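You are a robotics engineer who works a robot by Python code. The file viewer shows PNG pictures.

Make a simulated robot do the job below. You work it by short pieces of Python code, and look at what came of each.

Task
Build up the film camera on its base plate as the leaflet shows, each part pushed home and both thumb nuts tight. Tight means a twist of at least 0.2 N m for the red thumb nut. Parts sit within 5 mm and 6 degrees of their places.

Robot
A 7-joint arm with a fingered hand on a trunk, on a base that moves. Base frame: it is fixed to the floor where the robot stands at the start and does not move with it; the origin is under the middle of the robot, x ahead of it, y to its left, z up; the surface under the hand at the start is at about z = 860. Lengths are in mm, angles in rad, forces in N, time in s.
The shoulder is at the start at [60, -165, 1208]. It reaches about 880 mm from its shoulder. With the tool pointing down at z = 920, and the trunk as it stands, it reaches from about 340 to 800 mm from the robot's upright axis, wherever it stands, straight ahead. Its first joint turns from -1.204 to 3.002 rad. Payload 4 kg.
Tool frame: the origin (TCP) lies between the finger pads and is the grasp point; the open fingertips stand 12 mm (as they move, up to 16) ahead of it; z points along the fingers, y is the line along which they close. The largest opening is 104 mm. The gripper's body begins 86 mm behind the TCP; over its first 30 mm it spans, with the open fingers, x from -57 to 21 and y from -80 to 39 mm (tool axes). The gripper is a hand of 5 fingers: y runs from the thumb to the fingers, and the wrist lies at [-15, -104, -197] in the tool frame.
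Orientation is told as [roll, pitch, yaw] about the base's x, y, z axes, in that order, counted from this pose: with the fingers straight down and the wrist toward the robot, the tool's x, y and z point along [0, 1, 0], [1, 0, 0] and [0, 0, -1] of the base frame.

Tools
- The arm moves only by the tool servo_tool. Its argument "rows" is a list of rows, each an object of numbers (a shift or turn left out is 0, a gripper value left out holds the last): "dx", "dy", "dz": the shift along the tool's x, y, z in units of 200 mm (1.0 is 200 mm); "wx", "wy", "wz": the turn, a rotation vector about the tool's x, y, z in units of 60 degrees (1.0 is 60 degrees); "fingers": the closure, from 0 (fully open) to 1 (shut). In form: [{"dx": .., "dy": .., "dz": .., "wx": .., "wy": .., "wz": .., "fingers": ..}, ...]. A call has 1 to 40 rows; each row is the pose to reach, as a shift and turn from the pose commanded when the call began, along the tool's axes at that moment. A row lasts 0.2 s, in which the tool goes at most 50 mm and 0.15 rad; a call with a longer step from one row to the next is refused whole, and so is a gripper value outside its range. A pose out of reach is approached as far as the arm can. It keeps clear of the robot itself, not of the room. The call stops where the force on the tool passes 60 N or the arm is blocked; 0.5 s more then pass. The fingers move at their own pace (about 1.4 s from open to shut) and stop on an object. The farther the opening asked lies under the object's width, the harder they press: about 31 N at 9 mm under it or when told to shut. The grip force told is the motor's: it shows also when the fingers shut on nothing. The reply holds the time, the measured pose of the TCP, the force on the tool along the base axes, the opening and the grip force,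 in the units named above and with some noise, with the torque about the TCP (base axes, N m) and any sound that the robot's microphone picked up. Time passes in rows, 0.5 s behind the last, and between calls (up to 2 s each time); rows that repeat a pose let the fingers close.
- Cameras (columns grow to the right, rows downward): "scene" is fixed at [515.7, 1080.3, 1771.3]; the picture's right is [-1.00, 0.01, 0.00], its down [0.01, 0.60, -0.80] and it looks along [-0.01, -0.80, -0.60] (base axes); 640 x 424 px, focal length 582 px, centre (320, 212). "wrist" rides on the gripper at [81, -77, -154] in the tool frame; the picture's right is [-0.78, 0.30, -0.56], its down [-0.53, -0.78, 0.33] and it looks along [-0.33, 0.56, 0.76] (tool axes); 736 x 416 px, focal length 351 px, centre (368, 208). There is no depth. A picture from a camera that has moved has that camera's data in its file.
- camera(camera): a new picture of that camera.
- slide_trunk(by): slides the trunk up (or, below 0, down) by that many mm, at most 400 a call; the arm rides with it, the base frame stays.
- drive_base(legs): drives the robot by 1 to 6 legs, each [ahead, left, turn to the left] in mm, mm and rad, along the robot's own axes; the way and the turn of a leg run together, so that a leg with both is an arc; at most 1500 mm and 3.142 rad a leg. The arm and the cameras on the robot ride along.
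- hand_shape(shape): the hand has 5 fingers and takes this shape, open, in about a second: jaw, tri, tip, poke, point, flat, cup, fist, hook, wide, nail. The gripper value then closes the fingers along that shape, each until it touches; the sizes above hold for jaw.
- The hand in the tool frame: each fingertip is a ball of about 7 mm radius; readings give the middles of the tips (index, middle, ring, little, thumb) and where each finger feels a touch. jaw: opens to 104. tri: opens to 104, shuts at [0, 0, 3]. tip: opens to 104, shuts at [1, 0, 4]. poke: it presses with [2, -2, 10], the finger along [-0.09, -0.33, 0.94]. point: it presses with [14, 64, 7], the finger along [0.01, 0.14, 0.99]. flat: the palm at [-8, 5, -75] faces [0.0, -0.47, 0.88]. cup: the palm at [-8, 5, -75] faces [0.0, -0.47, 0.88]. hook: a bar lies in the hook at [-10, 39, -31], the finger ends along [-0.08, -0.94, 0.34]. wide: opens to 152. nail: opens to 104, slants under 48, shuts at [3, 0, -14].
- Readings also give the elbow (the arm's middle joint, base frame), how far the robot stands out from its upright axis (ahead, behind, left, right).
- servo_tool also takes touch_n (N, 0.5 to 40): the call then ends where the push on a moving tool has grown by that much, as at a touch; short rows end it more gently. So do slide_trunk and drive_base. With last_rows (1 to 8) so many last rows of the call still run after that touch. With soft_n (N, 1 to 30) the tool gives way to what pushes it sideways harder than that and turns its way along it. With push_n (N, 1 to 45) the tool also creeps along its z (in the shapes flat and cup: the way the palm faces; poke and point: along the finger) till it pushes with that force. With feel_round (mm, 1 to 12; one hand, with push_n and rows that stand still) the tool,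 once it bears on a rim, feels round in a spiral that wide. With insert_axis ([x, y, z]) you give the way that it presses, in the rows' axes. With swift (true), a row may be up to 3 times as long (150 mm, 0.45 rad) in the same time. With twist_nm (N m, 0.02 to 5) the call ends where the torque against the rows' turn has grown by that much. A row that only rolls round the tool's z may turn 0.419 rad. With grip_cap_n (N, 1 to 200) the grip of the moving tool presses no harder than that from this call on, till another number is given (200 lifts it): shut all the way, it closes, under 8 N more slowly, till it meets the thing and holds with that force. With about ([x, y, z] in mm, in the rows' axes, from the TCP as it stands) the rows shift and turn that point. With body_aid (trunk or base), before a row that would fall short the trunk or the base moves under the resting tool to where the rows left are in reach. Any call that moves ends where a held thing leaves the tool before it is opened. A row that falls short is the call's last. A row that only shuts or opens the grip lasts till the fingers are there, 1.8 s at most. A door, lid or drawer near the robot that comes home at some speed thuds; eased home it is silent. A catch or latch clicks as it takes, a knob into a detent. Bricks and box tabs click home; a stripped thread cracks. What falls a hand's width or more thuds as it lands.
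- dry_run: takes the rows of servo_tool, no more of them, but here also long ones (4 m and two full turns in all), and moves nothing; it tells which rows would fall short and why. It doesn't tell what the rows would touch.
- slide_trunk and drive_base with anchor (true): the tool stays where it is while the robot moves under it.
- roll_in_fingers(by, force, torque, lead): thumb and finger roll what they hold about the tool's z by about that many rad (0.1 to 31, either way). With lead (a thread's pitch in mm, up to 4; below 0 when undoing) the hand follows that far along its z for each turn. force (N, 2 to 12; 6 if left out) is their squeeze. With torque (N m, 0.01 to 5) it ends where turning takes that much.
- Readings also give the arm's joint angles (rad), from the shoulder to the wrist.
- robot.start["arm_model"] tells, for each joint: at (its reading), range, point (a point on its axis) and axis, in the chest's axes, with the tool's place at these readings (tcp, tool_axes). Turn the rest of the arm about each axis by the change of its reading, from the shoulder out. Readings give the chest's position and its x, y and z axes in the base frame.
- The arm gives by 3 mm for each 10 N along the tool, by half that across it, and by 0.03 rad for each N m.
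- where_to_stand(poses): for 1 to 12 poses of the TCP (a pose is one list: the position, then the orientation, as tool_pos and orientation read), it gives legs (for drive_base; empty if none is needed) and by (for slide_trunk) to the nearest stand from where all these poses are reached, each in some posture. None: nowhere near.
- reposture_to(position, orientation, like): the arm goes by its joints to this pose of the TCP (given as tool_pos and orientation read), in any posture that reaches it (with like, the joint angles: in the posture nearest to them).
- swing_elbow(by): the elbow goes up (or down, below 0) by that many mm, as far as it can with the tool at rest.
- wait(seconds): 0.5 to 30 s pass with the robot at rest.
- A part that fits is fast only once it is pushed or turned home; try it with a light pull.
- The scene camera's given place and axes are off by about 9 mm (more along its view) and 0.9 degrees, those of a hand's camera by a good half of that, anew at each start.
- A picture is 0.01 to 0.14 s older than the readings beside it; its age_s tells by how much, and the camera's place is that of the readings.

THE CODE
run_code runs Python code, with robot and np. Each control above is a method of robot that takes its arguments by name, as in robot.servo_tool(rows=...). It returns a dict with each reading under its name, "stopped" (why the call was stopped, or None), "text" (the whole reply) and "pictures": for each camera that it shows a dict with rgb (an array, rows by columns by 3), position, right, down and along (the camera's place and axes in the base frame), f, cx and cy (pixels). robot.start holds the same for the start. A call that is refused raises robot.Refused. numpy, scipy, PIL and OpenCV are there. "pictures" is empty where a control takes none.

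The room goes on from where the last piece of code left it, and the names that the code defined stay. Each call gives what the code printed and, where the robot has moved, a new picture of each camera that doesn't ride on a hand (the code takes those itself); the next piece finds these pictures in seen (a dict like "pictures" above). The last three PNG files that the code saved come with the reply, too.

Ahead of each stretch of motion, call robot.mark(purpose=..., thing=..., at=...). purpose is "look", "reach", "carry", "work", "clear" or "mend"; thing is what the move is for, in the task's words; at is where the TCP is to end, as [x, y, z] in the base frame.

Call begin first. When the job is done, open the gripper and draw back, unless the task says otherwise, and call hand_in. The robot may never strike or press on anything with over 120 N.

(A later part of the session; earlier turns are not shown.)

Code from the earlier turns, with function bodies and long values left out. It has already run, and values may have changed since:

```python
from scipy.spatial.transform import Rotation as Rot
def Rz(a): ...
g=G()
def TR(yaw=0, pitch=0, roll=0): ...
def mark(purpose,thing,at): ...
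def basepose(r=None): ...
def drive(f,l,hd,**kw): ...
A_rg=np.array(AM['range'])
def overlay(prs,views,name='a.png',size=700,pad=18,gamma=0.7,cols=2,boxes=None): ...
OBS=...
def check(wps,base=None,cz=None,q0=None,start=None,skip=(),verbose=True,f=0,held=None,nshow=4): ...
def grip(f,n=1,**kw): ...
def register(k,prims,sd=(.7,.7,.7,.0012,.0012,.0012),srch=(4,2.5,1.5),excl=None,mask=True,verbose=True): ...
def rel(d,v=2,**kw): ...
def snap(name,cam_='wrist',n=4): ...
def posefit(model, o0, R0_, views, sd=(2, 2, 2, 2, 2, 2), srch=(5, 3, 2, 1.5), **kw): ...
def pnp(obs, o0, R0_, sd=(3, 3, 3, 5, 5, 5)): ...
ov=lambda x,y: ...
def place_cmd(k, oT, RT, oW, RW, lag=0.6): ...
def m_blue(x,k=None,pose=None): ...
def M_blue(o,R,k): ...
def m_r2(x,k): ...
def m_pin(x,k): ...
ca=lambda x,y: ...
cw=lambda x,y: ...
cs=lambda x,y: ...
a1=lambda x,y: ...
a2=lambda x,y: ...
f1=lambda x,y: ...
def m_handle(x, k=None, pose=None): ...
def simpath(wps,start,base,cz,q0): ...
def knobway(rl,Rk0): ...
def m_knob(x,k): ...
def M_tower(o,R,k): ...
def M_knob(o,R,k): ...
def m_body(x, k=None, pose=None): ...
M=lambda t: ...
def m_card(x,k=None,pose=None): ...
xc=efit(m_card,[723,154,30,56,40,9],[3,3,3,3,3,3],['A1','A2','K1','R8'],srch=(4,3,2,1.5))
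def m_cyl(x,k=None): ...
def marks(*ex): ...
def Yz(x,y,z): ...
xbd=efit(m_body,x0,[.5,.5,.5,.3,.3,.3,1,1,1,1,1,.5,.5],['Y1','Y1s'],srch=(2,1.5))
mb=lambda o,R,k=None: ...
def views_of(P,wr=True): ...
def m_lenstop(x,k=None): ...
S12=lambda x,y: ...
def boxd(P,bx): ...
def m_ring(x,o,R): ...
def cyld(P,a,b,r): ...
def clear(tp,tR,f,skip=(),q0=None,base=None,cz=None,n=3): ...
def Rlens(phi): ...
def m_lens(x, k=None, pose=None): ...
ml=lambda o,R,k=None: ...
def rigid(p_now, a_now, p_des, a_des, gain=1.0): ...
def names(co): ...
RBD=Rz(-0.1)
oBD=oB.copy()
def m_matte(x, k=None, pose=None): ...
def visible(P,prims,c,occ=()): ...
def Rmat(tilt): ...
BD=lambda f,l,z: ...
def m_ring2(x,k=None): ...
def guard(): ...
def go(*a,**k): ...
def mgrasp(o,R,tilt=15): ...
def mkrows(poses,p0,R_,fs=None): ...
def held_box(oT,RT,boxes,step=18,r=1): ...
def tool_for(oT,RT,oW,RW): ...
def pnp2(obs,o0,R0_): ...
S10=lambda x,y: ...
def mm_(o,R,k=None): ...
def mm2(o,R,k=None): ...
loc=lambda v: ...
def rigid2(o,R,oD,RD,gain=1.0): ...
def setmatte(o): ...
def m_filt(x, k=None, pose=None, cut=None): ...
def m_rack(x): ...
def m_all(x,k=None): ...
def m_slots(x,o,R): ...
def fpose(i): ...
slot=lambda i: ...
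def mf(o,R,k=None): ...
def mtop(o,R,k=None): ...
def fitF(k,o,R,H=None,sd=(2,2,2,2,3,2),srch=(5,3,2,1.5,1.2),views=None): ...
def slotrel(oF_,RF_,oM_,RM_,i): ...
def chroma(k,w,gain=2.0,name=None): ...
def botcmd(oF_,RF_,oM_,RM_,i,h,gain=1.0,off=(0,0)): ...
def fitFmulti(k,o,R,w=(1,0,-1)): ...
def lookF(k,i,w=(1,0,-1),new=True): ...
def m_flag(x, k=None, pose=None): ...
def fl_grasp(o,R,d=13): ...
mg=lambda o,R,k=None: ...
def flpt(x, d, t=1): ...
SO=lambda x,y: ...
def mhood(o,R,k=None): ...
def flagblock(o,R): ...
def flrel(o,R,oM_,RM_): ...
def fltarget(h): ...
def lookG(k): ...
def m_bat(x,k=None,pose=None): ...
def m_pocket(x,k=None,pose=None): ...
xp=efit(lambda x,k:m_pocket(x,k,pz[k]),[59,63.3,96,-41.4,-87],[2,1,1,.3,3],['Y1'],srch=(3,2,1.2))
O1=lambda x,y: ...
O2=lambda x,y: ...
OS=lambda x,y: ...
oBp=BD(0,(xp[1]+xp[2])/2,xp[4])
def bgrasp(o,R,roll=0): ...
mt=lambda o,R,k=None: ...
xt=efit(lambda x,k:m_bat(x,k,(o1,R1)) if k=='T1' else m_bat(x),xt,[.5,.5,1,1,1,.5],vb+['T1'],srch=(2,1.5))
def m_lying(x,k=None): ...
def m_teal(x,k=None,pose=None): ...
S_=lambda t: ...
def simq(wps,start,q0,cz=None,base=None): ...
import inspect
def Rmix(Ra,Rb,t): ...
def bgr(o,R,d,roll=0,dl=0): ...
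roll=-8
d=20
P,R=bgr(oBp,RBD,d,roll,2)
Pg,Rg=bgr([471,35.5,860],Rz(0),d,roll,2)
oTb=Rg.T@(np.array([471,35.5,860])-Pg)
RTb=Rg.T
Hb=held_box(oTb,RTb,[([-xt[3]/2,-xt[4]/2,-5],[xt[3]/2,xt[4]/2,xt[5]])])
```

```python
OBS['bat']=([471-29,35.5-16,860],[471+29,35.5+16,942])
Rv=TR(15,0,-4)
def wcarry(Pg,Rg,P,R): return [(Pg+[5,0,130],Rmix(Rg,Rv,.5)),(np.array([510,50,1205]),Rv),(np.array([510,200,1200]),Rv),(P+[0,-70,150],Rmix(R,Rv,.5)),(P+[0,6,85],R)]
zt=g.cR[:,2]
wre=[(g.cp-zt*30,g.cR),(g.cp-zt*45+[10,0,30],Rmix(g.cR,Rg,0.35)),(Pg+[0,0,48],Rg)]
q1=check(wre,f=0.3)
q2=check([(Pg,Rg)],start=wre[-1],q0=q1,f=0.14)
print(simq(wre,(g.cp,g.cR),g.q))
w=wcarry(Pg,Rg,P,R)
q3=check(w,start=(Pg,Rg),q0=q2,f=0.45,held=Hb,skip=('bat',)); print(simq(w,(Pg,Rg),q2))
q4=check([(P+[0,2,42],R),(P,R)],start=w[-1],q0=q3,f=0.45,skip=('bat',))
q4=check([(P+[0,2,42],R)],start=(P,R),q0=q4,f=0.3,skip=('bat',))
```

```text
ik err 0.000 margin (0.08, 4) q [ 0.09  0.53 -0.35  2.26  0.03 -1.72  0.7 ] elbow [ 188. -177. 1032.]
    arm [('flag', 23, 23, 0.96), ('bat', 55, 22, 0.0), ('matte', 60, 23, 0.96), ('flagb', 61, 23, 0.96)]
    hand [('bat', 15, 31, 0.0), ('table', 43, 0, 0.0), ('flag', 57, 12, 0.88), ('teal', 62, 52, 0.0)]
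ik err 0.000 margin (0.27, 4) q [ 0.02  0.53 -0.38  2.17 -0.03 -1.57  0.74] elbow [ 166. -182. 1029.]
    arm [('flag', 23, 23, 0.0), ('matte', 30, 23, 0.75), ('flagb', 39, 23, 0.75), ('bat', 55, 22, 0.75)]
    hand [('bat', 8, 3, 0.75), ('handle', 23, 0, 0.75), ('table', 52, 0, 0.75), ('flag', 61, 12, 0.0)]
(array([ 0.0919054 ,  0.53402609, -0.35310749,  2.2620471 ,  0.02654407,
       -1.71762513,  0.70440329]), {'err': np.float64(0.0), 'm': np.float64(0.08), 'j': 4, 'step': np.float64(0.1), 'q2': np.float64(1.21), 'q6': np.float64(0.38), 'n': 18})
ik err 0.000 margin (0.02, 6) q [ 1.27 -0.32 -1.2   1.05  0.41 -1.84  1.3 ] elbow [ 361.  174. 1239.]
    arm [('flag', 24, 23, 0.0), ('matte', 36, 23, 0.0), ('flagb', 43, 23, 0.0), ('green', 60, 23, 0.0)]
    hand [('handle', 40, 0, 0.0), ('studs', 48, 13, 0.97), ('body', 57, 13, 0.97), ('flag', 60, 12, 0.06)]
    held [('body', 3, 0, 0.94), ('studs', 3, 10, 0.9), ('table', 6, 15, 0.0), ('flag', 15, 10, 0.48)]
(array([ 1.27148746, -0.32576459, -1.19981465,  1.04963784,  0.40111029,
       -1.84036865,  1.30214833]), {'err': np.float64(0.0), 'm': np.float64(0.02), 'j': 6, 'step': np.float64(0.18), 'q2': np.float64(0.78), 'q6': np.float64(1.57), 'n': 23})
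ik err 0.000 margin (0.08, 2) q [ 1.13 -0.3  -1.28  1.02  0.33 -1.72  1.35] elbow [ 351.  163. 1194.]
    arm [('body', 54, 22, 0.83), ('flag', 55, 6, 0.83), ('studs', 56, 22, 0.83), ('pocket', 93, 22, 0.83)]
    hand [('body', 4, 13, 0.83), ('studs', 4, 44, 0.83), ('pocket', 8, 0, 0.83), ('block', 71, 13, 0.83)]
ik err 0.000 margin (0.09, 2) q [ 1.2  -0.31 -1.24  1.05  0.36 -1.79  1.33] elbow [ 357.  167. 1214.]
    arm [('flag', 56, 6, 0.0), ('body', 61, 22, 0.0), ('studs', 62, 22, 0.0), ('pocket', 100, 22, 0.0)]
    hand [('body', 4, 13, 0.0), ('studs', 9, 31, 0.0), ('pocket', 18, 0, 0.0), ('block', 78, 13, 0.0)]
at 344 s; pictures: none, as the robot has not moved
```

```python
mark('mend','battery',Pg+[0,0,48])
grip(0.42)
r=go(wre,f=0.14,v=30,w=0.13,fspan=(0.3,0.9))
snap('T11'); snap('T11s','scene',6)
o11,R11=posefit(mt,[471,35.5,860],Rz(0),['T11'],srch=(7,4,2,1.5),sd=(2,2,0.4,0.3,0.3,2))
print(o11,Rot.from_matrix(R11).as_rotvec(degrees=True),g.q)
overlay(mt(o11,R11),['T11','T11s'],'a.png',size=700,cols=2,pad=40)
```

```text
t 345.9 p [455.4  38.  913.1] rpy [-50.5  -0.3  90. ] F [-0.5 -0.2  0.9] T [-0.01  0.02  0.  ] open 59.5 grip 0.0 | stop: None
    mean force: [0.01, -0.16, -0.29] | joints allow a turn about the tool's z of: [1.222, -3.491] | stops so far: 1
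t 349.6 p [472.2  39.  971.2] rpy [-8.1  0.3 -0.1] F [ 0.1  0.3 -0.9] T [-0.01  0.04 -0.01] open 87.6 grip 0.0 | stop: None
    joints allow a turn about the tool's z of: [1.222, -4.363] | stops so far: 1
fit [-2.03, -2.81, -1.13, -0.39, -0.1, -1.31] 
 +- [0.29, 0.35, 0.52, 0.25, 0.25, 0.42] {'T11': 167} rms 0.73
[468.96541485  32.68660127 858.86642684] [-0.38637066 -0.09771689 -1.31206998] [ 0.103  0.483 -0.374  2.257 -0.023 -1.744  0.682]
at 350 s; pictures: scene, a.png
```

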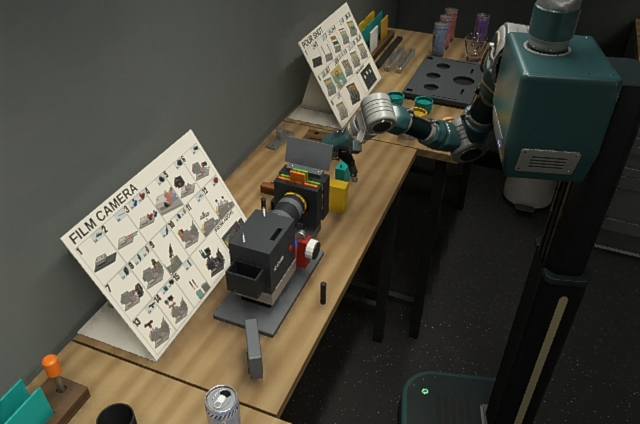

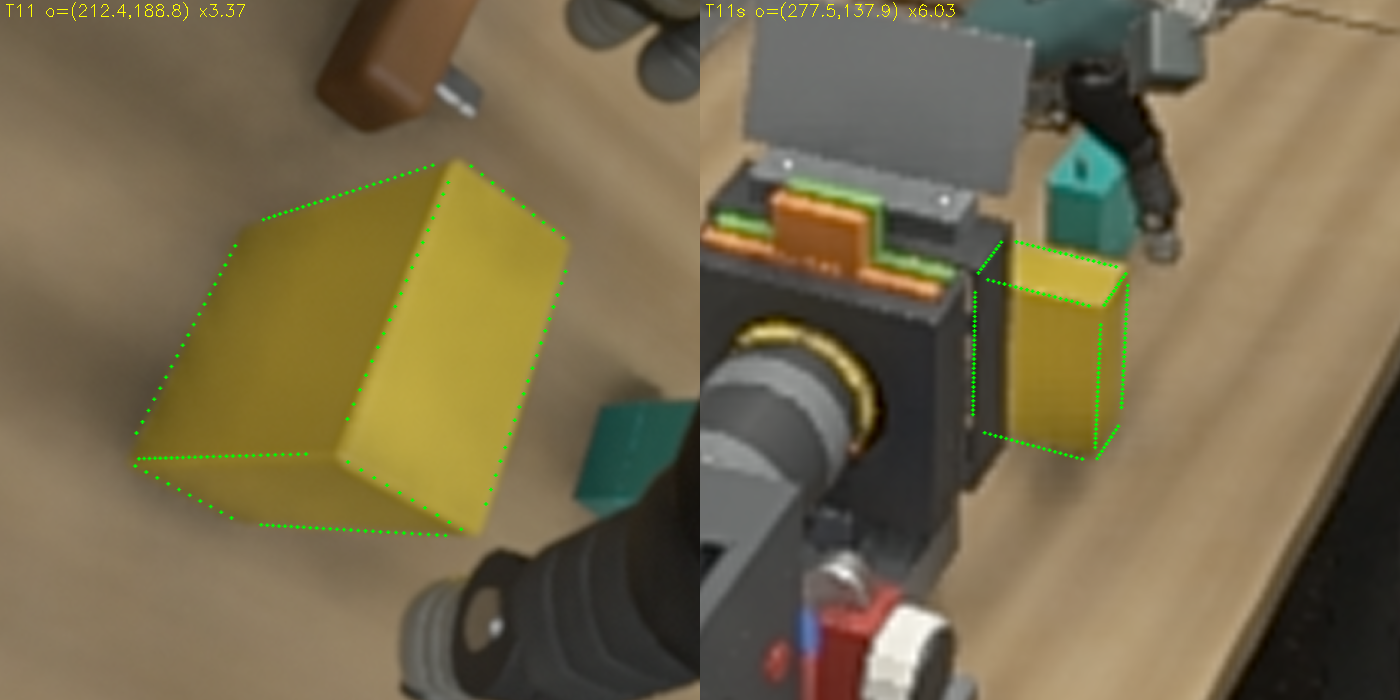

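```python
ob=np.array([o11[0],o11[1],860.]); Rb_=Rz(-1.2)
Pg,Rg=bgr(ob,Rb_,20,-8,1); Pg=Pg+[1.5,0,0]
mark('reach','battery',Pg)
r=go([(Pg,Rg)],v=14,touch_n=5)
print(g.p-Pg)
snap('T12')
o12,R12=posefit(mt,ob,Rb_,['T12'],srch=(7,4,2,1.5),sd=(2,2,0.6,0.3,0.3,2))
print(o12,Rot.from_matrix(R12).as_rotvec(degrees=True))
tp=np.array(r['fingertips'])@g.R.T+g.p
print(((tp-o12)@R12).round(1))
overlay(mt(o12,R12),['T12'],'a.png',size=800,cols=1,pad=40)
```

```text
t 352.0 p [470.6  35.4 923.9] rpy [-8.1  0.6 -1.1] F [-0.2 -0.1 -0.3] T [-0.    0.01 -0.01] open 87.6 grip 0.0 | stop: None
    joints allow a turn about the tool's z of: [1.396, -4.363] | stops so far: 1
[ 0.14650666  1.20959893 -0.92122288]
fit [0.23, 0.23, -1.1, -0.74, -0.39, 1.62] 
 +- [0.26, 0.31, 0.49, 0.2, 0.22, 0.32] {'T12': 133} rms 0.53
[469.19041635  32.91964223 858.89933682] [-0.73909668 -0.39592033  0.42343774]
[[ 54.    8.3  59.5]
 [ 52.3  -9.2  61.4]
 [ -4.8 -15.8 122.9]
 [ -5.6 -25.1 131.7]
 [-51.2   1.8  62.9]]
at 352 s; pictures: scene, a.png
```

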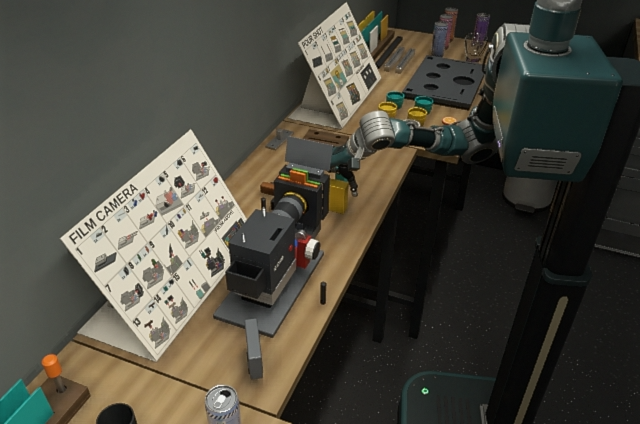

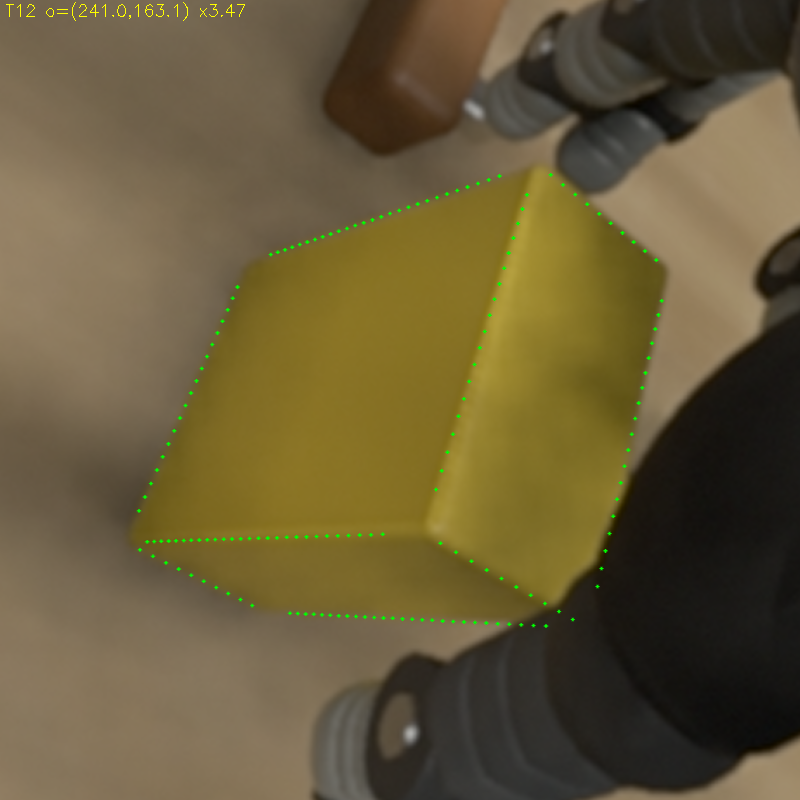

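```python
r=grip(1.0,grip_cap_n=30)
print(r['fingertips'],r.get('touch'))
snap('T13')
o13,R13=posefit(mt,o12,R12,['T13'],srch=(7,4,2,1.5),sd=(2,2,1,1.5,1.5,2))
print(o13,Rot.from_matrix(R13).as_rotvec(degrees=True))
tp=np.array(r['fingertips'])@g.R.T+g.p
print(((tp-o13)@R13).round(1))
overlay(mt(o13,R13),['T13'],'a.png',size=800,cols=1,pad=40)
oT13,RT13=g.R.T@(o13-g.p),g.R.T@R13
P,R=tool_for(oT13,RT13,oBp,RBD)
def wcarry(Pg,Rg,P,R): return [(Pg+[8,0,130],Rmix(Rg,Rv,.5)),(np.array([510,50,1215]),Rv),(np.array([510,210,1205]),Rv),(P+[0,-45,160],Rmix(R,Rv,.4)),(P+[0,8,120],R),(P+[0,5,68],R)]
w=wcarry(g.cp,g.cR,P,R)
Hb=held_box(oT13,RT13,[([-xt[3]/2,-xt[4]/2,-5],[xt[3]/2,xt[4]/2,xt[5]])])
check(w,f=0.45,held=Hb,skip=('bat',))
go(w,v=28,dry=True)
```

```text
t 354.1 p [470.7  35.4 924.1] rpy [-8.1  0.5 -1.1] F [-0.   0.1  0.8] T [ 0.03 -0.02 -0.02] open 46.0 grip 29.6 | stop: None
    mean force: [-0.09, 0.06, 0.17] | touch: [[7.7, 29.4, 4.0], [-9.1, 30.0, 4.0], -, -, [0.2, -29.1, 2.8]] | joints allow a turn about the tool's z of: [1.396, -4.363] | stops so far: 1
[[7.6, 32.9, 4.3], [-9.0, 33.6, 4.0], [-25.0, -7.6, -61.5], [-35.8, -7.0, -65.9], [0.1, -32.8, 2.3]] [[7.7, 29.4, 4.0], [-9.1, 30.0, 4.0], None, None, [0.2, -29.1, 2.8]]
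fit [2.32, -0.53, 0.42, -0.07, -0.4, -0.9] 
 +- [0.33, 0.36, 0.68, 0.25, 0.33, 0.35] {'T13': 101} rms 0.39
[471.51306591  32.38818832 859.3234304 ] [-0.81663032 -0.79293262 -0.47524891]
[[ 32.9   8.7  58.8]
 [ 33.5  -7.7  61.2]
 [ -6.2 -14.8 129.2]
 [ -5.6 -24.9 134.9]
 [-32.7   2.3  63.3]]
ik err 0.000 margin (0.02, 6) q [ 1.25 -0.31 -1.22  1.04  0.42 -1.81  1.33] elbow [ 362.  170. 1232.]
    arm [('flag', 23, 23, 0.0), ('matte', 35, 23, 0.0), ('flagb', 42, 23, 0.0), ('green', 60, 23, 0.0)]
    hand [('studs', 33, 13, 0.97), ('handle', 40, 0, 0.0), ('body', 40, 13, 0.97), ('table', 62, 0, 0.0)]
    held [('table', 5, 20, 0.0), ('body', 8, 15, 0.97), ('pocket', 20, 0, 0.97), ('studs', 21, 11, 0.97)]
30 rows: every row is in reach
fingertips at the last pose, as now bent (base frame): [[676.0, 238.0, 1081.0], [670.0, 223.0, 1083.0], [632.0, 231.0, 1151.0], [628.0, 222.0, 1157.0], [613.0, 257.0, 1085.0]]
at 354 s; pictures: scene, a.png
```

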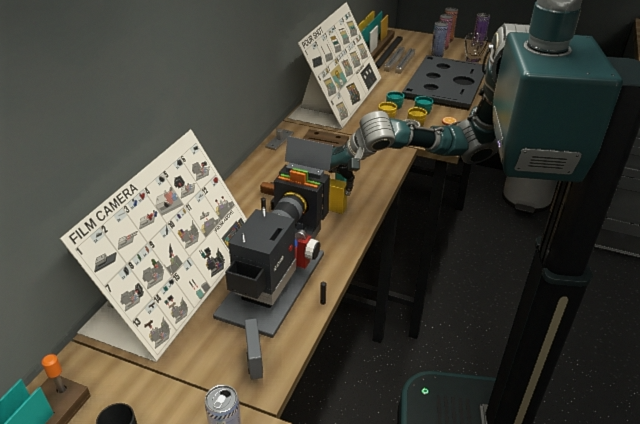

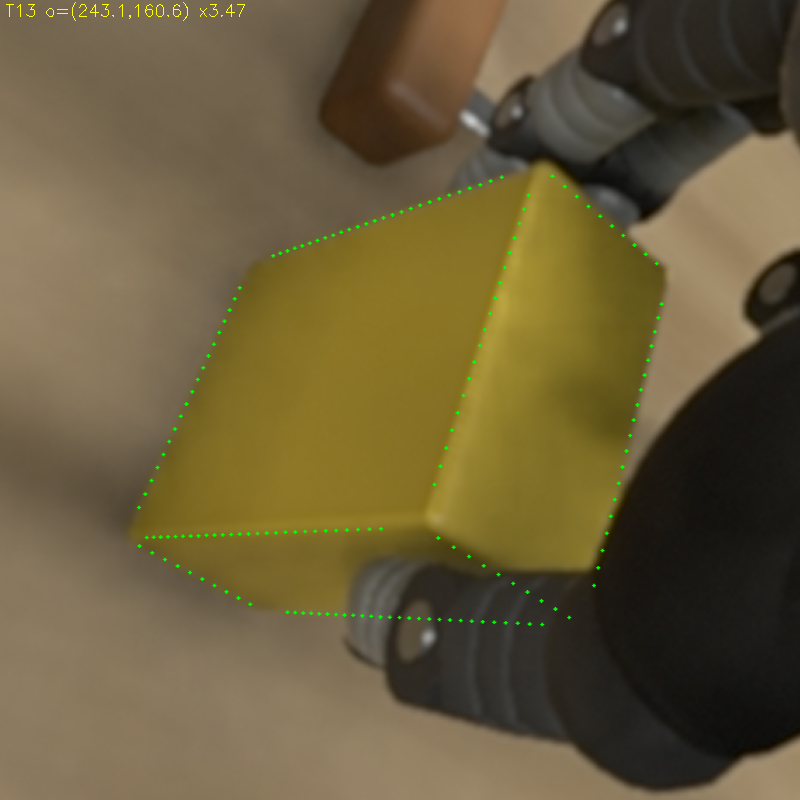

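```python
mark('carry','battery',P)
p0,R0c=g.cp.copy(),g.cR.copy()
r=go([(p0+[0,0,30],R0c)],v=15)
snap('T14',n=2)
o14,R14=posefit(mt,g.p+g.R@oT13,g.R@RT13,['T14'],srch=(5,3,2),sd=(2,2,2,2,2,2))
c13=oT13+RT13@[0,0,xt[5]]; c14=g.R.T@(o14+R14@[0,0,xt[5]]-g.p)
dr=Rot.from_matrix(g.R.T@R14@RT13.T).as_rotvec(degrees=True)
print(c13,c14,dr,r.get('touch'))
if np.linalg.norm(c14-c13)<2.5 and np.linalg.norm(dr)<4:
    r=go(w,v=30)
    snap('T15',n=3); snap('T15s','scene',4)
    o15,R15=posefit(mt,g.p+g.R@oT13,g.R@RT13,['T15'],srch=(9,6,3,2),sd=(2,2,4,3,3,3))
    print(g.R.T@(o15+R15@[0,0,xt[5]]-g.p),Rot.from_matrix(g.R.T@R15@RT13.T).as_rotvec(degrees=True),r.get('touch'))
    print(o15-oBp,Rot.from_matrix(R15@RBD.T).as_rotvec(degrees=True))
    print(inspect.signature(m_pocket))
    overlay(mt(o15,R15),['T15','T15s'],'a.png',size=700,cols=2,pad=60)
```

```text
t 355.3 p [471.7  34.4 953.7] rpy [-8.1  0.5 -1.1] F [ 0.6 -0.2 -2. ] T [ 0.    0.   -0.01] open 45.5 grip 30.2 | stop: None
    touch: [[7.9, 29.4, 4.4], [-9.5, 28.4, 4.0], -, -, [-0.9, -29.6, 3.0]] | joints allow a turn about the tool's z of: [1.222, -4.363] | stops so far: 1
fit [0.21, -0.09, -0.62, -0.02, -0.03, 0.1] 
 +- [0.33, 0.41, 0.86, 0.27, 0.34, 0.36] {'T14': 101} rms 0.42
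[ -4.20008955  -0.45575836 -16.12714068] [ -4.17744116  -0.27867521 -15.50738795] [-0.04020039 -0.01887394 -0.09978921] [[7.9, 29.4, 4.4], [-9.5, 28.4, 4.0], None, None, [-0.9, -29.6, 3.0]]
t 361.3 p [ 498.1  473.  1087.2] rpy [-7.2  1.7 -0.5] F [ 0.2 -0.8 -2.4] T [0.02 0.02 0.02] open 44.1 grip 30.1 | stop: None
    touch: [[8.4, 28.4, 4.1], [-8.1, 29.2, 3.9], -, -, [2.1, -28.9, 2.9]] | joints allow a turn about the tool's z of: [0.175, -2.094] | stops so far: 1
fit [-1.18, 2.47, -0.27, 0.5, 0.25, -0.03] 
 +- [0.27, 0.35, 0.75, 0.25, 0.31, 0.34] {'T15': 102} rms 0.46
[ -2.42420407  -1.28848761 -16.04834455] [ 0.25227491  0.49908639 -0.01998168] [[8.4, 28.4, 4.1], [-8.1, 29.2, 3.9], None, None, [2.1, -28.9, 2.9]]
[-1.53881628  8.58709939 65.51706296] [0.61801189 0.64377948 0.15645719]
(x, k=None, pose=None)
at 361 s; pictures: scene, a.png
```

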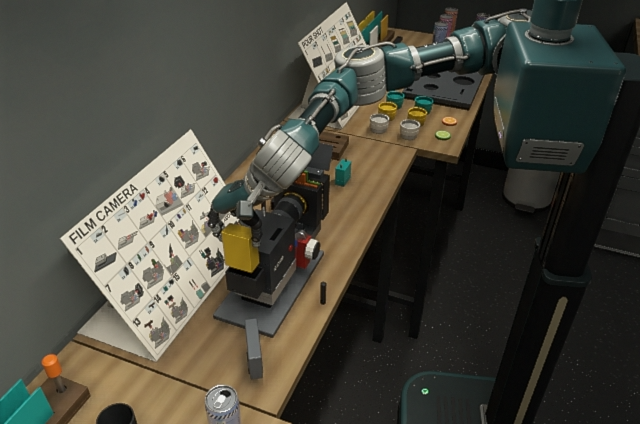

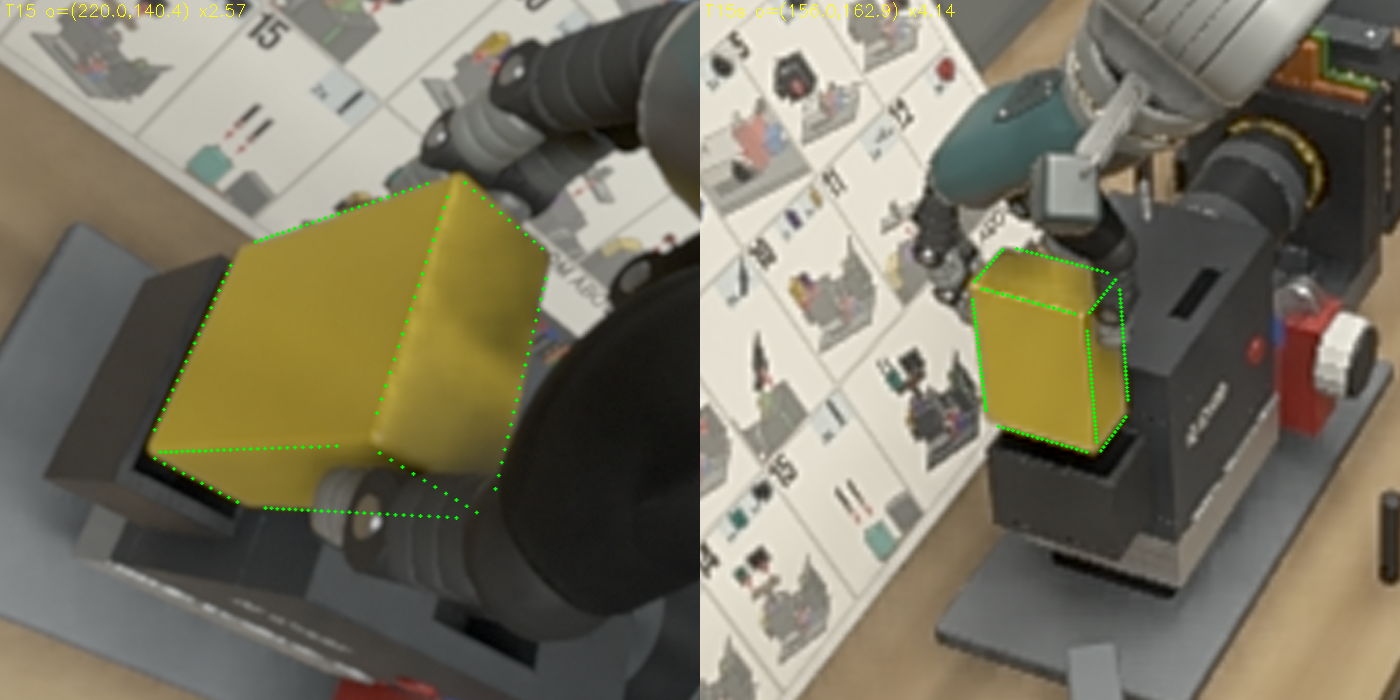

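```python
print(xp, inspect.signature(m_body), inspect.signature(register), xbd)
def mpk(o,R,k=None):
    # o = pocket floor centre; body pose follows
    oB=o+R@(RBD.T@(oBD-oBp))
    return m_pocket(xp,k,(oB,R))+m_body(xbd,k,(oB,R))
try:
    overlay(mpk(oBp,RBD),['T15','T15s'],'a.png',size=800,cols=2,pad=10)
except Exception as e:
    import traceback; traceback.print_exc()
```

```text
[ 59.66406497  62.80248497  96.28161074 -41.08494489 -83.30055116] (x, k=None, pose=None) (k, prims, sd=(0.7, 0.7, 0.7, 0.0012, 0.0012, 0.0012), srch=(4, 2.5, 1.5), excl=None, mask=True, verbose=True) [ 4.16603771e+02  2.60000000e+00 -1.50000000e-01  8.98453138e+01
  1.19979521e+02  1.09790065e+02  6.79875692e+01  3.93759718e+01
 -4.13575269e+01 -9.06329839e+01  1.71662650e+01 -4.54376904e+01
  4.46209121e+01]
at 361 s; pictures: a.png
```

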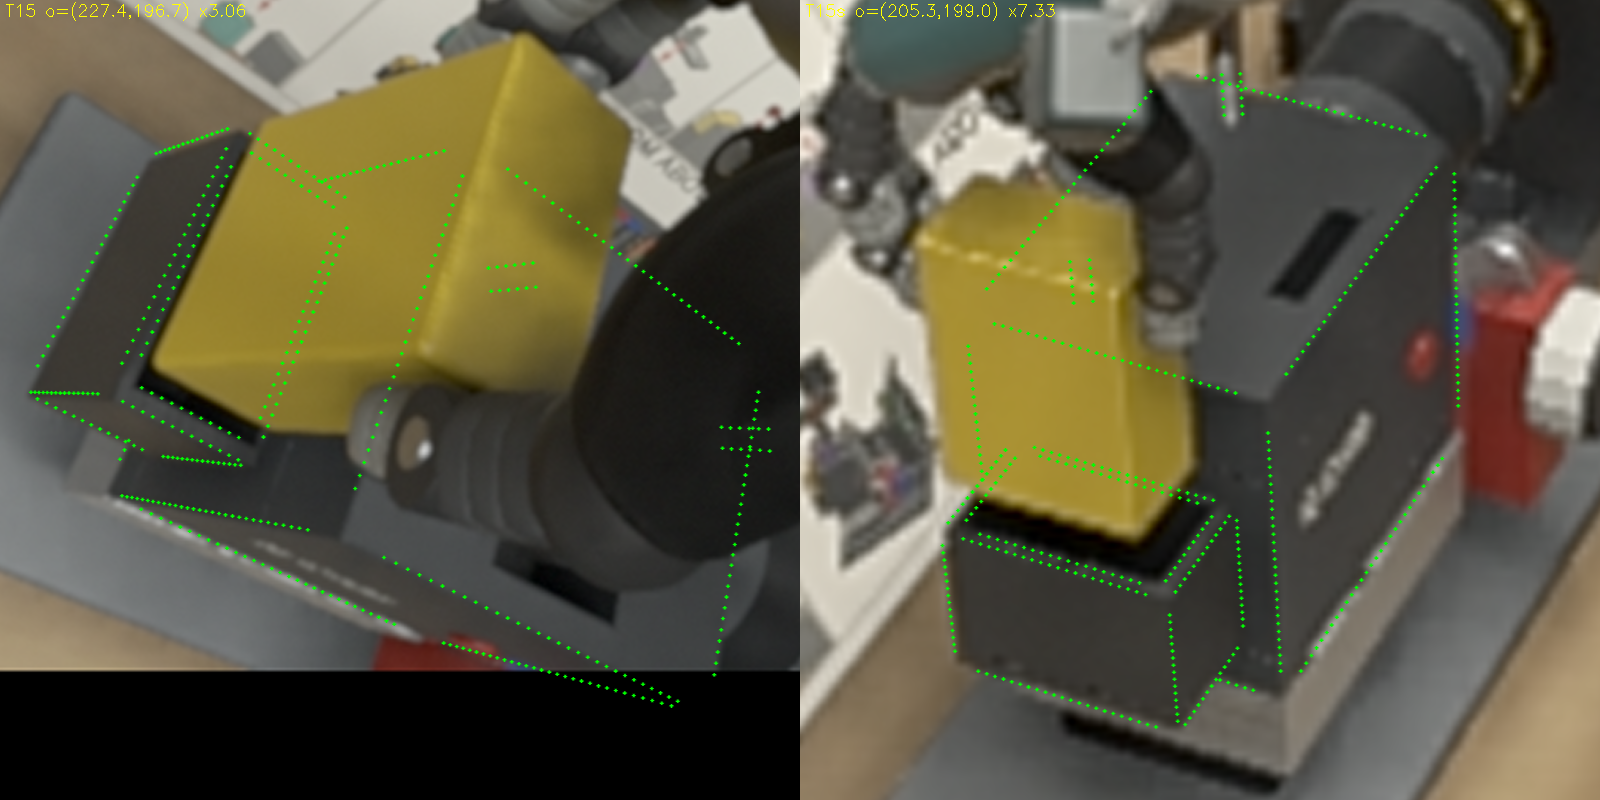

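```python
oT15,RT15=g.R.T@(o15-g.p),g.R.T@R15
Pd,Rd=rigid2(o15,R15,oBp+[0,0.5,47],RBD)
r=go([(Pd,Rd)],v=8,touch_n=3)
snap('T16',n=3); snap('T16s','scene',6)
o16,R16=posefit(mt,g.p+g.R@oT15,g.R@RT15,['T16'],srch=(5,3,2),sd=(2,2,2,2,2,2))
print(o16-oBp,Rot.from_matrix(R16@RBD.T).as_rotvec(degrees=True))
o16s,R16s=posefit(mt,o16,R16,['T16s'],srch=(3,2),sd=(2,1,1,1,1,1))
print(o16s-oBp)
overlay(mt(o16,R16)+m_pocket(xp,None,(oBD,RBD)),['T16','T16s'],'a.png',size=800,cols=2,pad=10)
```

```text
t 363.5 p [ 500.2  464.3 1068.3] rpy [-8.1  1.1 -0.5] F [-0.7  0.7 -2.7] T [-0.02  0.01  0.01] open 43.9 grip 30.0 | stop: None
    touch: [[9.0, 28.8, 4.3], [-7.5, 28.5, 3.7], -, -, [-0.3, -28.6, 2.8]] | joints allow a turn about the tool's z of: [0.175, -2.094] | stops so far: 1
fit [-0.73, -0.3, 0.48, 0.06, 0.42, 0.96] 
 +- [0.27, 0.34, 0.68, 0.25, 0.3, 0.33] {'T16': 102} rms 0.44
[ 0.57077066 -1.45463978 47.08656153] [-0.19180543  0.44038683  1.19110018]
fit [1.22, 0.63, -0.04, 0.95, 0.57, -0.31] 
 +- [0.96, 1.35, 1.45, 0.75, 0.7, 0.88] {'T16s': 166} rms 0.58
[ 1.79039672 -0.82725595 47.04806126]
at 363 s; pictures: scene, a.png
```

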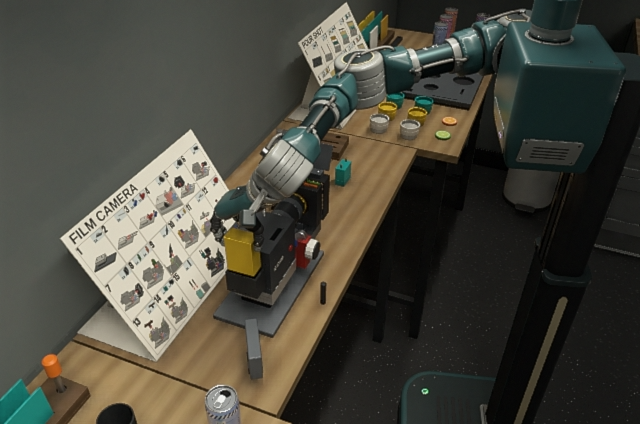

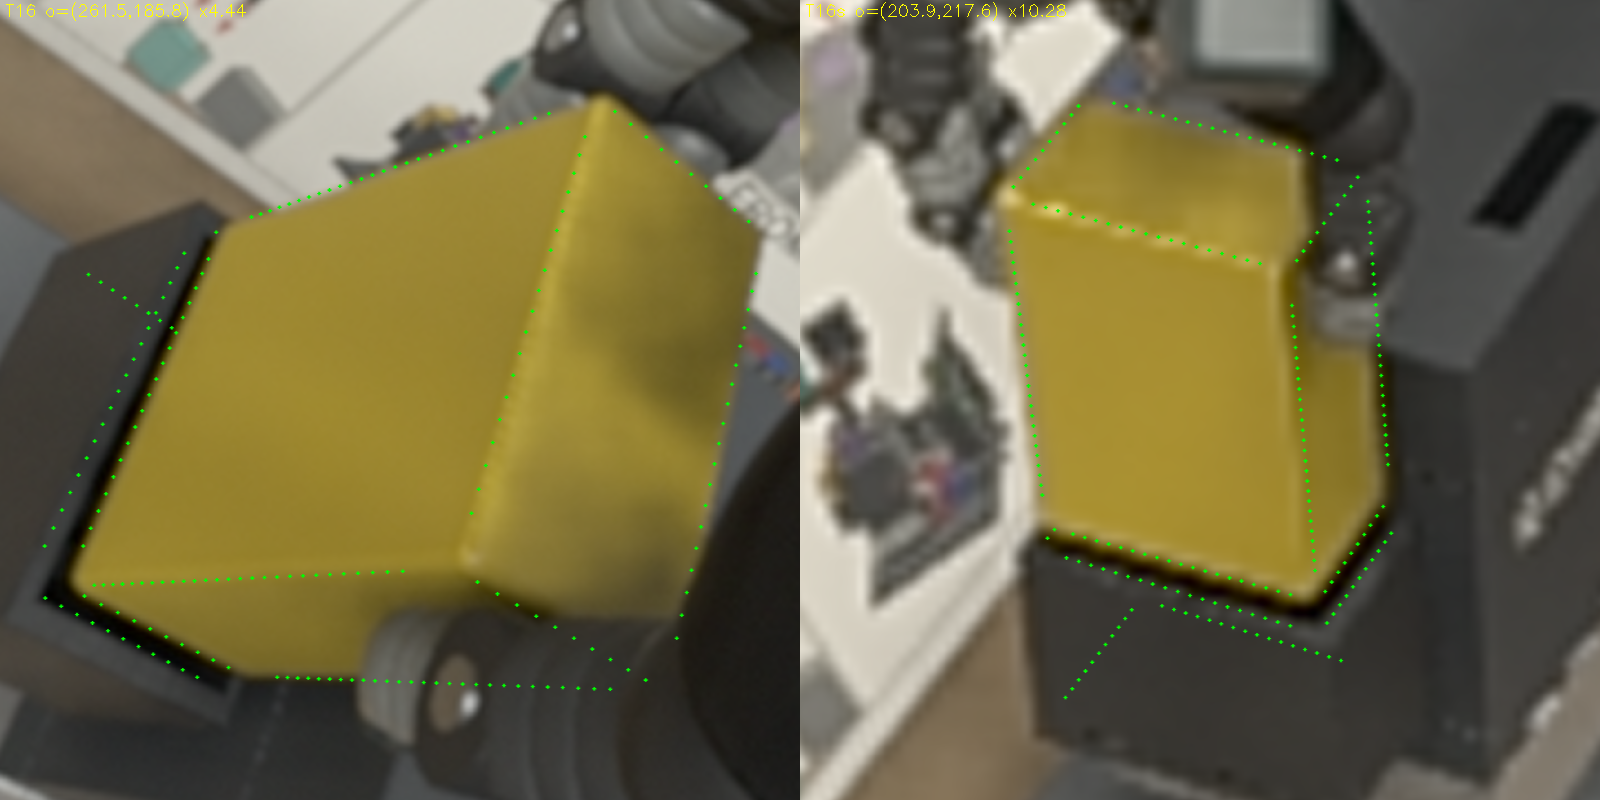

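```python
mark('carry','battery',g.cp+[0,0,-47])
Rd=Rz(-0.6)@g.cR
p0=g.cp.copy()
r=go([(p0+[-0.7,0.5,-4],Rd),(p0+[-0.7,0.5,-50],Rd)],v=4.5,rnd=2,ease=False,touch_n=4.5)
print(r.get('sound'), r['text'][-300:])
snap('T17',n=3); snap('T17s','scene',6)
print(g.p+g.R@oT15-oBp)
overlay(mt(g.p+g.R@oT15,g.R@RT15),['T17','T17s'],'a.png',size=800,cols=2,pad=25)
```

```text
t 366.3 p [ 499.4  466.1 1028. ] rpy [-8.2  1.4 -1.5] F [-1.2 -0.4 -2.4] T [-0.02  0.09 -0.01] open 43.4 grip 30.0 | stop: stopped in row 12: the force on the tool changed by as much as was asked; the commanded pose now lies on the row's line, as far along as the tool got
    touch: [[8.7, 27.8, 4.6], [-7.9, 29.5, 4.2], -, -, [0.6, -29.6, 3.9]] | joints allow a turn about the tool's z of: [0.175, -2.094] | stops so far: 1 | stopped in row 12: the force on the tool changed by as much as was asked; the commanded pose now lies on the row's line, as far along as the tool got
None , 240.0]
chest position: [47.5, 99.9, 1345.3]
chest axes: [[0.9911, -0.133, -0.0029], [0.133, 0.9911, -0.0005], [0.0029, 0.0002, 1.0]]
stops so far: 1
stopped in row 12: the force on the tool changed by as much as was asked; the commanded pose now lies on the row's line, as far along as the tool got
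[0.19065467 0.58987533 6.3091474 ]
at 366 s; pictures: scene, a.png
```

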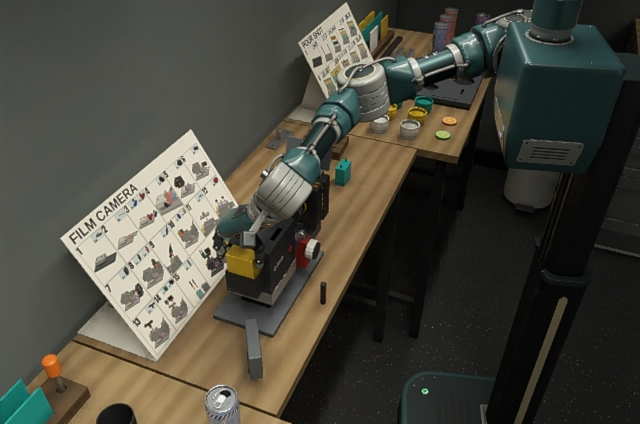

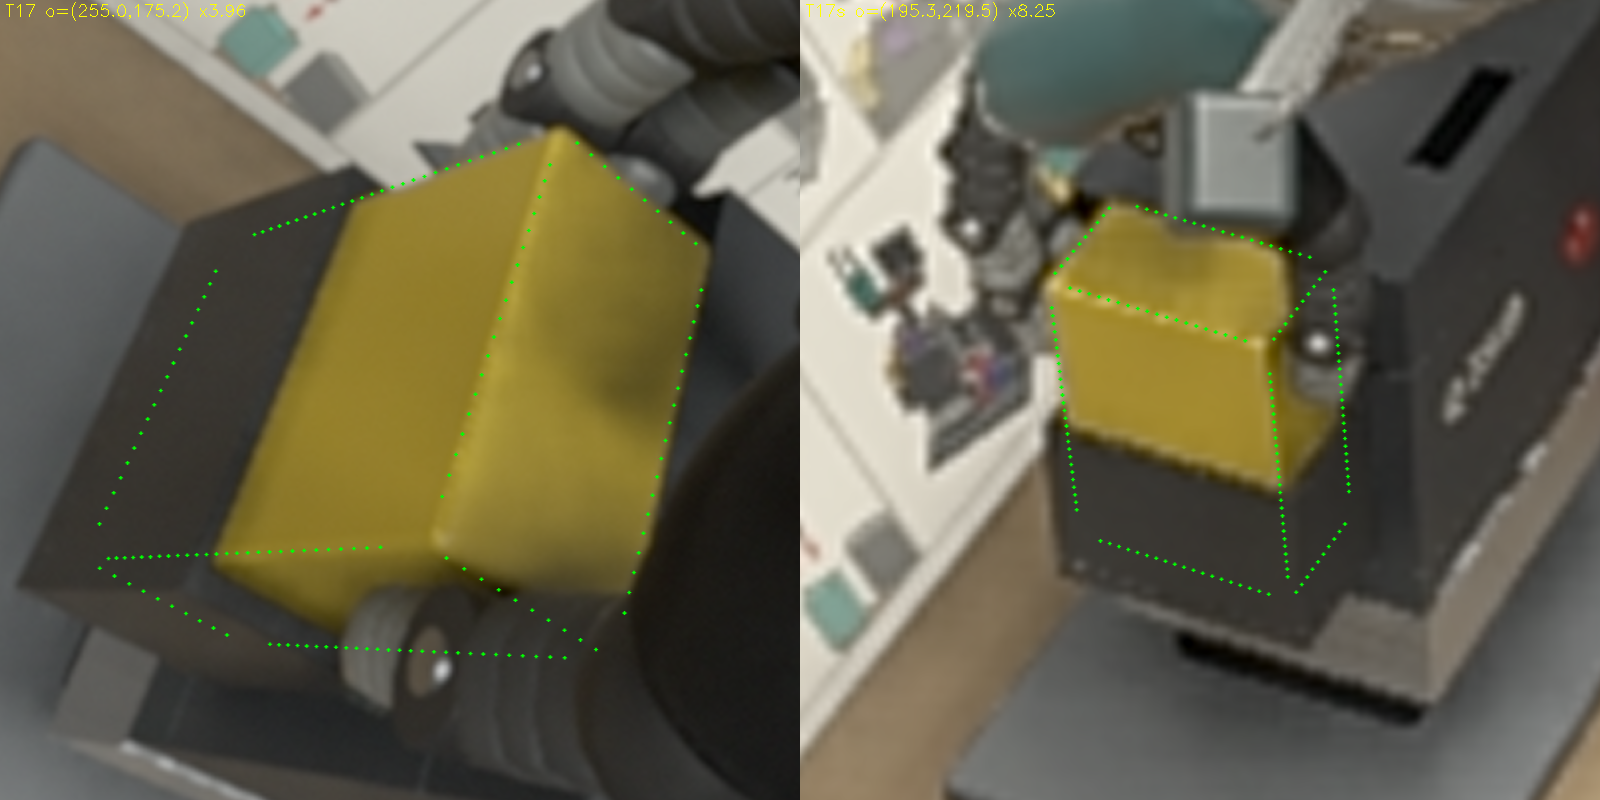

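```python
r=rel([0,0,-9],v=1.5,touch_n=7)
print(g.p+g.R@oT15-oBp, g.F, g.T, r.get('sound'))
```

```text
t 367.7 p [ 498.2  466.3 1021.8] rpy [-8.2  1.1 -1.3] F [-1.6 -0.9  0.1] T [-0.02 -0.01 -0.02] open 43.4 grip 30.0 | stop: None
    touch: [[8.4, 28.9, 4.2], [-7.5, 28.8, 4.0], [-36.0, 16.4, -33.7], -, [-0.7, -29.5, 3.0]] | joints allow a turn about the tool's z of: [0.175, -2.094] | stops so far: 1
    tips [8.9, 32.3, 3.9] [0.1, -34.3, 2.7] [[8.4, 28.9, 4.2], [-7.5, 28.8, 4.0], [-36.0, 16.4, -33.7], None, [-0.7, -29.5, 3.0]]
[-0.79394166  0.71224496  0.10433128] [-1.58491933 -0.87637362  0.1       ] [-0.0184642  -0.00768591 -0.02      ] None
at 368 s; pictures: scene
```

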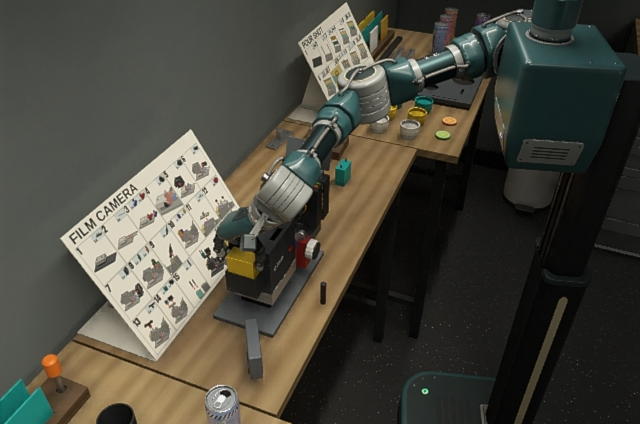

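```python
mark('work','battery',g.cp+[0,0,-4])
r=rel([0.5,0.5,-5],v=1.2,touch_n=11)
print(g.p+g.R@oT15-oBp, g.F, g.T, r.get('sound'))
snap('T18',n=3); snap('T18s','scene',6)
o18,R18=posefit(mt,g.p+g.R@oT15,g.R@RT15,['T18'],srch=(4,3,2),sd=(2,2,2,1,1,1))
print(o18-oBp)
overlay(mt(o18,R18),['T18','T18s'],'a.png',size=800,cols=2,pad=25)
```

```text
t 369.6 p [ 498.1  466.1 1021.5] rpy [-8.2  0.8 -1.5] F [-3.6 -1.2  1.5] T [-0.01 -0.04  0.02] open 43.4 grip 30.2 | stop: stopped in row 5: the force on the tool changed by as much as was asked; the commanded pose now lies on the row's line, as far along as the tool got
    touch: [[9.9, 28.4, 4.2], [-8.8, 28.4, 4.0], -, -, [-0.4, -30.0, 2.5]] | joints allow a turn about the tool's z of: [0.175, -2.094] | heard: snap | stops so far: 1 | stopped in row 5: the force on the tool changed by as much as was asked; the commanded pose now lies on the row's line, as far along as the tool got
    tips [8.9, 32.3, 3.9] [0.1, -34.3, 2.7] [[9.9, 28.4, 4.2], [-8.8, 28.4, 4.0], None, None, [-0.4, -30.0, 2.5]]
[-0.45853975  0.57369072 -0.20093984] [-3.62348742 -1.18335916  1.5       ] [-0.00693534 -0.03538221  0.02      ] None
fit [-0.73, -1.2, 1.82, -1.24, 0.33, 0.75] 
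 +- [1.07, 1.54, 0.96, 0.87, 0.62, 0.76] {'T18': 45} rms 0.56
[-1.18731366 -0.62186664  1.6206663 ]
at 370 s; pictures: scene, a.png
```

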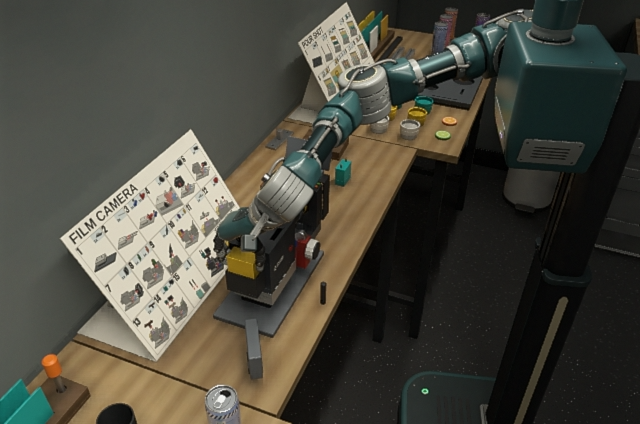

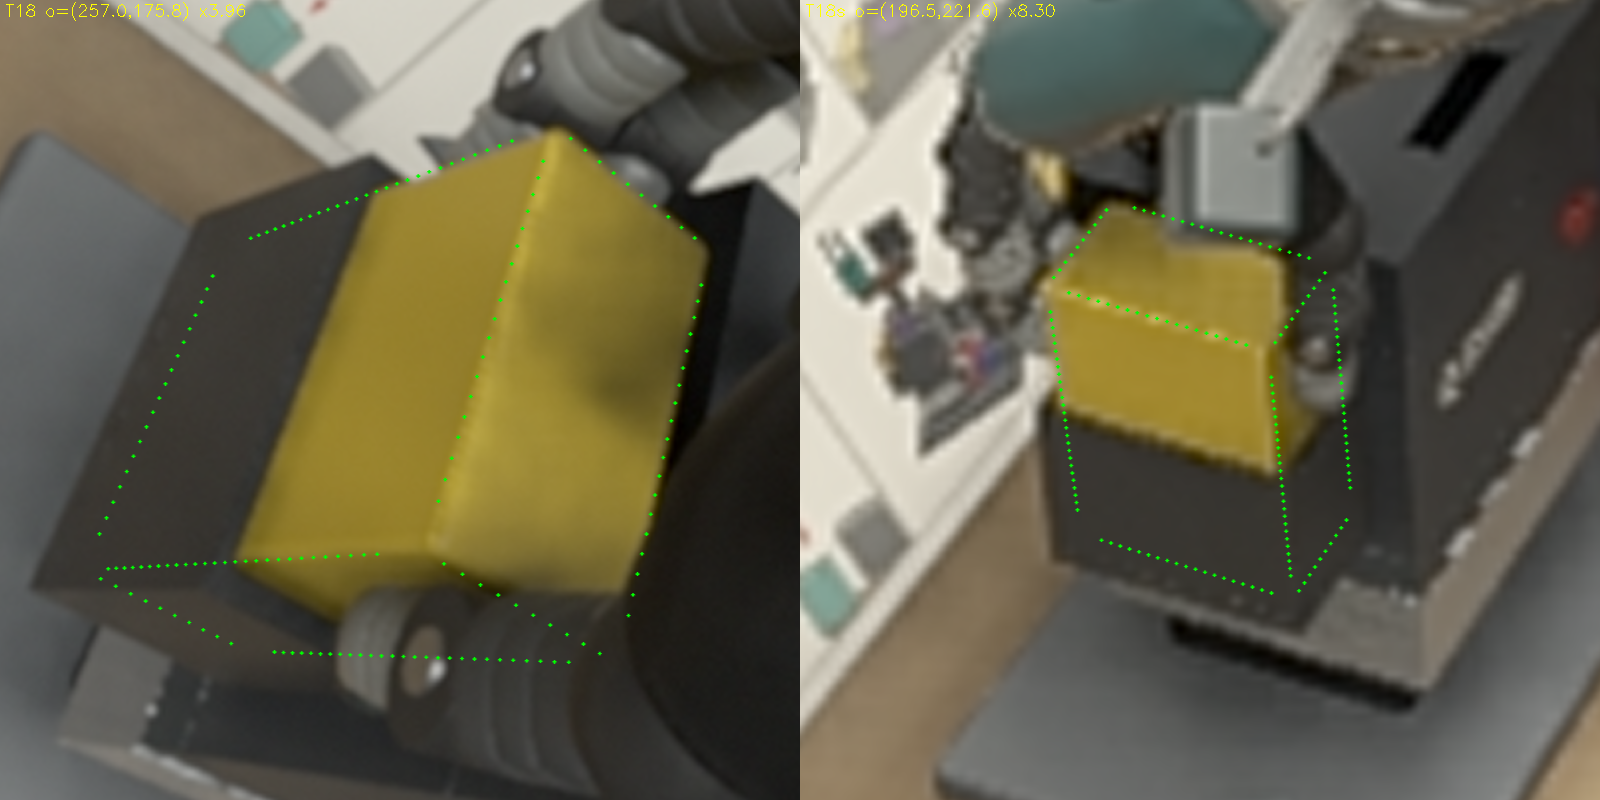

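```python
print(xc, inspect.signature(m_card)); 
vs=views_of(np.array([724,154,865.])); print(vs)
print(OBS.keys())
```

```text
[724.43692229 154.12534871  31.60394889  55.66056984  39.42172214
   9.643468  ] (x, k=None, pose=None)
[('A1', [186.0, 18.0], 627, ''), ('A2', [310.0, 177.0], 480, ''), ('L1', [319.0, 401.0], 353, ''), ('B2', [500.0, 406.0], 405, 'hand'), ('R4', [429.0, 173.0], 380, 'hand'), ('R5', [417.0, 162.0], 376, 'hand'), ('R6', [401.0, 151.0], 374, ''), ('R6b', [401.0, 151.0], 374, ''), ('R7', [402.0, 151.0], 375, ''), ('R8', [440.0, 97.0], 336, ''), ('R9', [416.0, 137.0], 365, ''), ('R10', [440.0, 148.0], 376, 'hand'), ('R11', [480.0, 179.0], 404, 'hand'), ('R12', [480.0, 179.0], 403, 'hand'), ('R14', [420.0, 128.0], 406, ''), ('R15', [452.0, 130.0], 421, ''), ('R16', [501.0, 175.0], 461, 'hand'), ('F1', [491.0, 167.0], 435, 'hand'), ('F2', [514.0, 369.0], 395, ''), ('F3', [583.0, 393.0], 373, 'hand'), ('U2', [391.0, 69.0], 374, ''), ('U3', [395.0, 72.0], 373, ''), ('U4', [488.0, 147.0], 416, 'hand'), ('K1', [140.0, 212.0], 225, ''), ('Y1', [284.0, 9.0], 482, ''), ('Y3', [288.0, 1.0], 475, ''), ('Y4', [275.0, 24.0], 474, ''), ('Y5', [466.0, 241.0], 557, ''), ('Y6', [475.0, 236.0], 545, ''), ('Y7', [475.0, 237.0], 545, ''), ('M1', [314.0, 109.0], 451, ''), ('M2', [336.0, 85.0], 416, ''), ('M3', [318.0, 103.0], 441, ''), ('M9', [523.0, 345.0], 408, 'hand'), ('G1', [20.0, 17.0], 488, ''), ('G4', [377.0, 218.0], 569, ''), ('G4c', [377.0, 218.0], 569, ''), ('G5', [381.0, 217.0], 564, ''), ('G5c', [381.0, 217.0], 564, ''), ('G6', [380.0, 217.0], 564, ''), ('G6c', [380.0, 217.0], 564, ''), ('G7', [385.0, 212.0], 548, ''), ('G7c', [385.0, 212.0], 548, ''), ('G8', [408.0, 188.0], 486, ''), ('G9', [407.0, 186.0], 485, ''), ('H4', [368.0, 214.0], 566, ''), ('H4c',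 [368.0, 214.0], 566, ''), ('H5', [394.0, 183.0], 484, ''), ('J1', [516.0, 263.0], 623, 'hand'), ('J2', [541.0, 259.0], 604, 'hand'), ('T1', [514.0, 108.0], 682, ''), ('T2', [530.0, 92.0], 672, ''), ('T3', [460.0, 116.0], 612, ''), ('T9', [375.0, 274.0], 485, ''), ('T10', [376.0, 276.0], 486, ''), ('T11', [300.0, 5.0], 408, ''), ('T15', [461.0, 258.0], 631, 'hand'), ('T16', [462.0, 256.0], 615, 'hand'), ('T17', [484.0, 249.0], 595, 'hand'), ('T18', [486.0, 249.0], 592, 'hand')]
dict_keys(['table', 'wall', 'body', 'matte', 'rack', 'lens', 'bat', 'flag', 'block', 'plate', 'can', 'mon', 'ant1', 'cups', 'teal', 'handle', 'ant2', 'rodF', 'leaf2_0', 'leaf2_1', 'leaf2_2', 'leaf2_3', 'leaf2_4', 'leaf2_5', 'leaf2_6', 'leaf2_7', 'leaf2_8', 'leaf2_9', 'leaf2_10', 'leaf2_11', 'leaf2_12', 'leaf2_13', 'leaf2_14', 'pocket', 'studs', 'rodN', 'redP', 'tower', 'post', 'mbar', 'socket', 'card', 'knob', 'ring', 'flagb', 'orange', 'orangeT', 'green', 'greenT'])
at 370 s; pictures: none, as the robot has not moved
```

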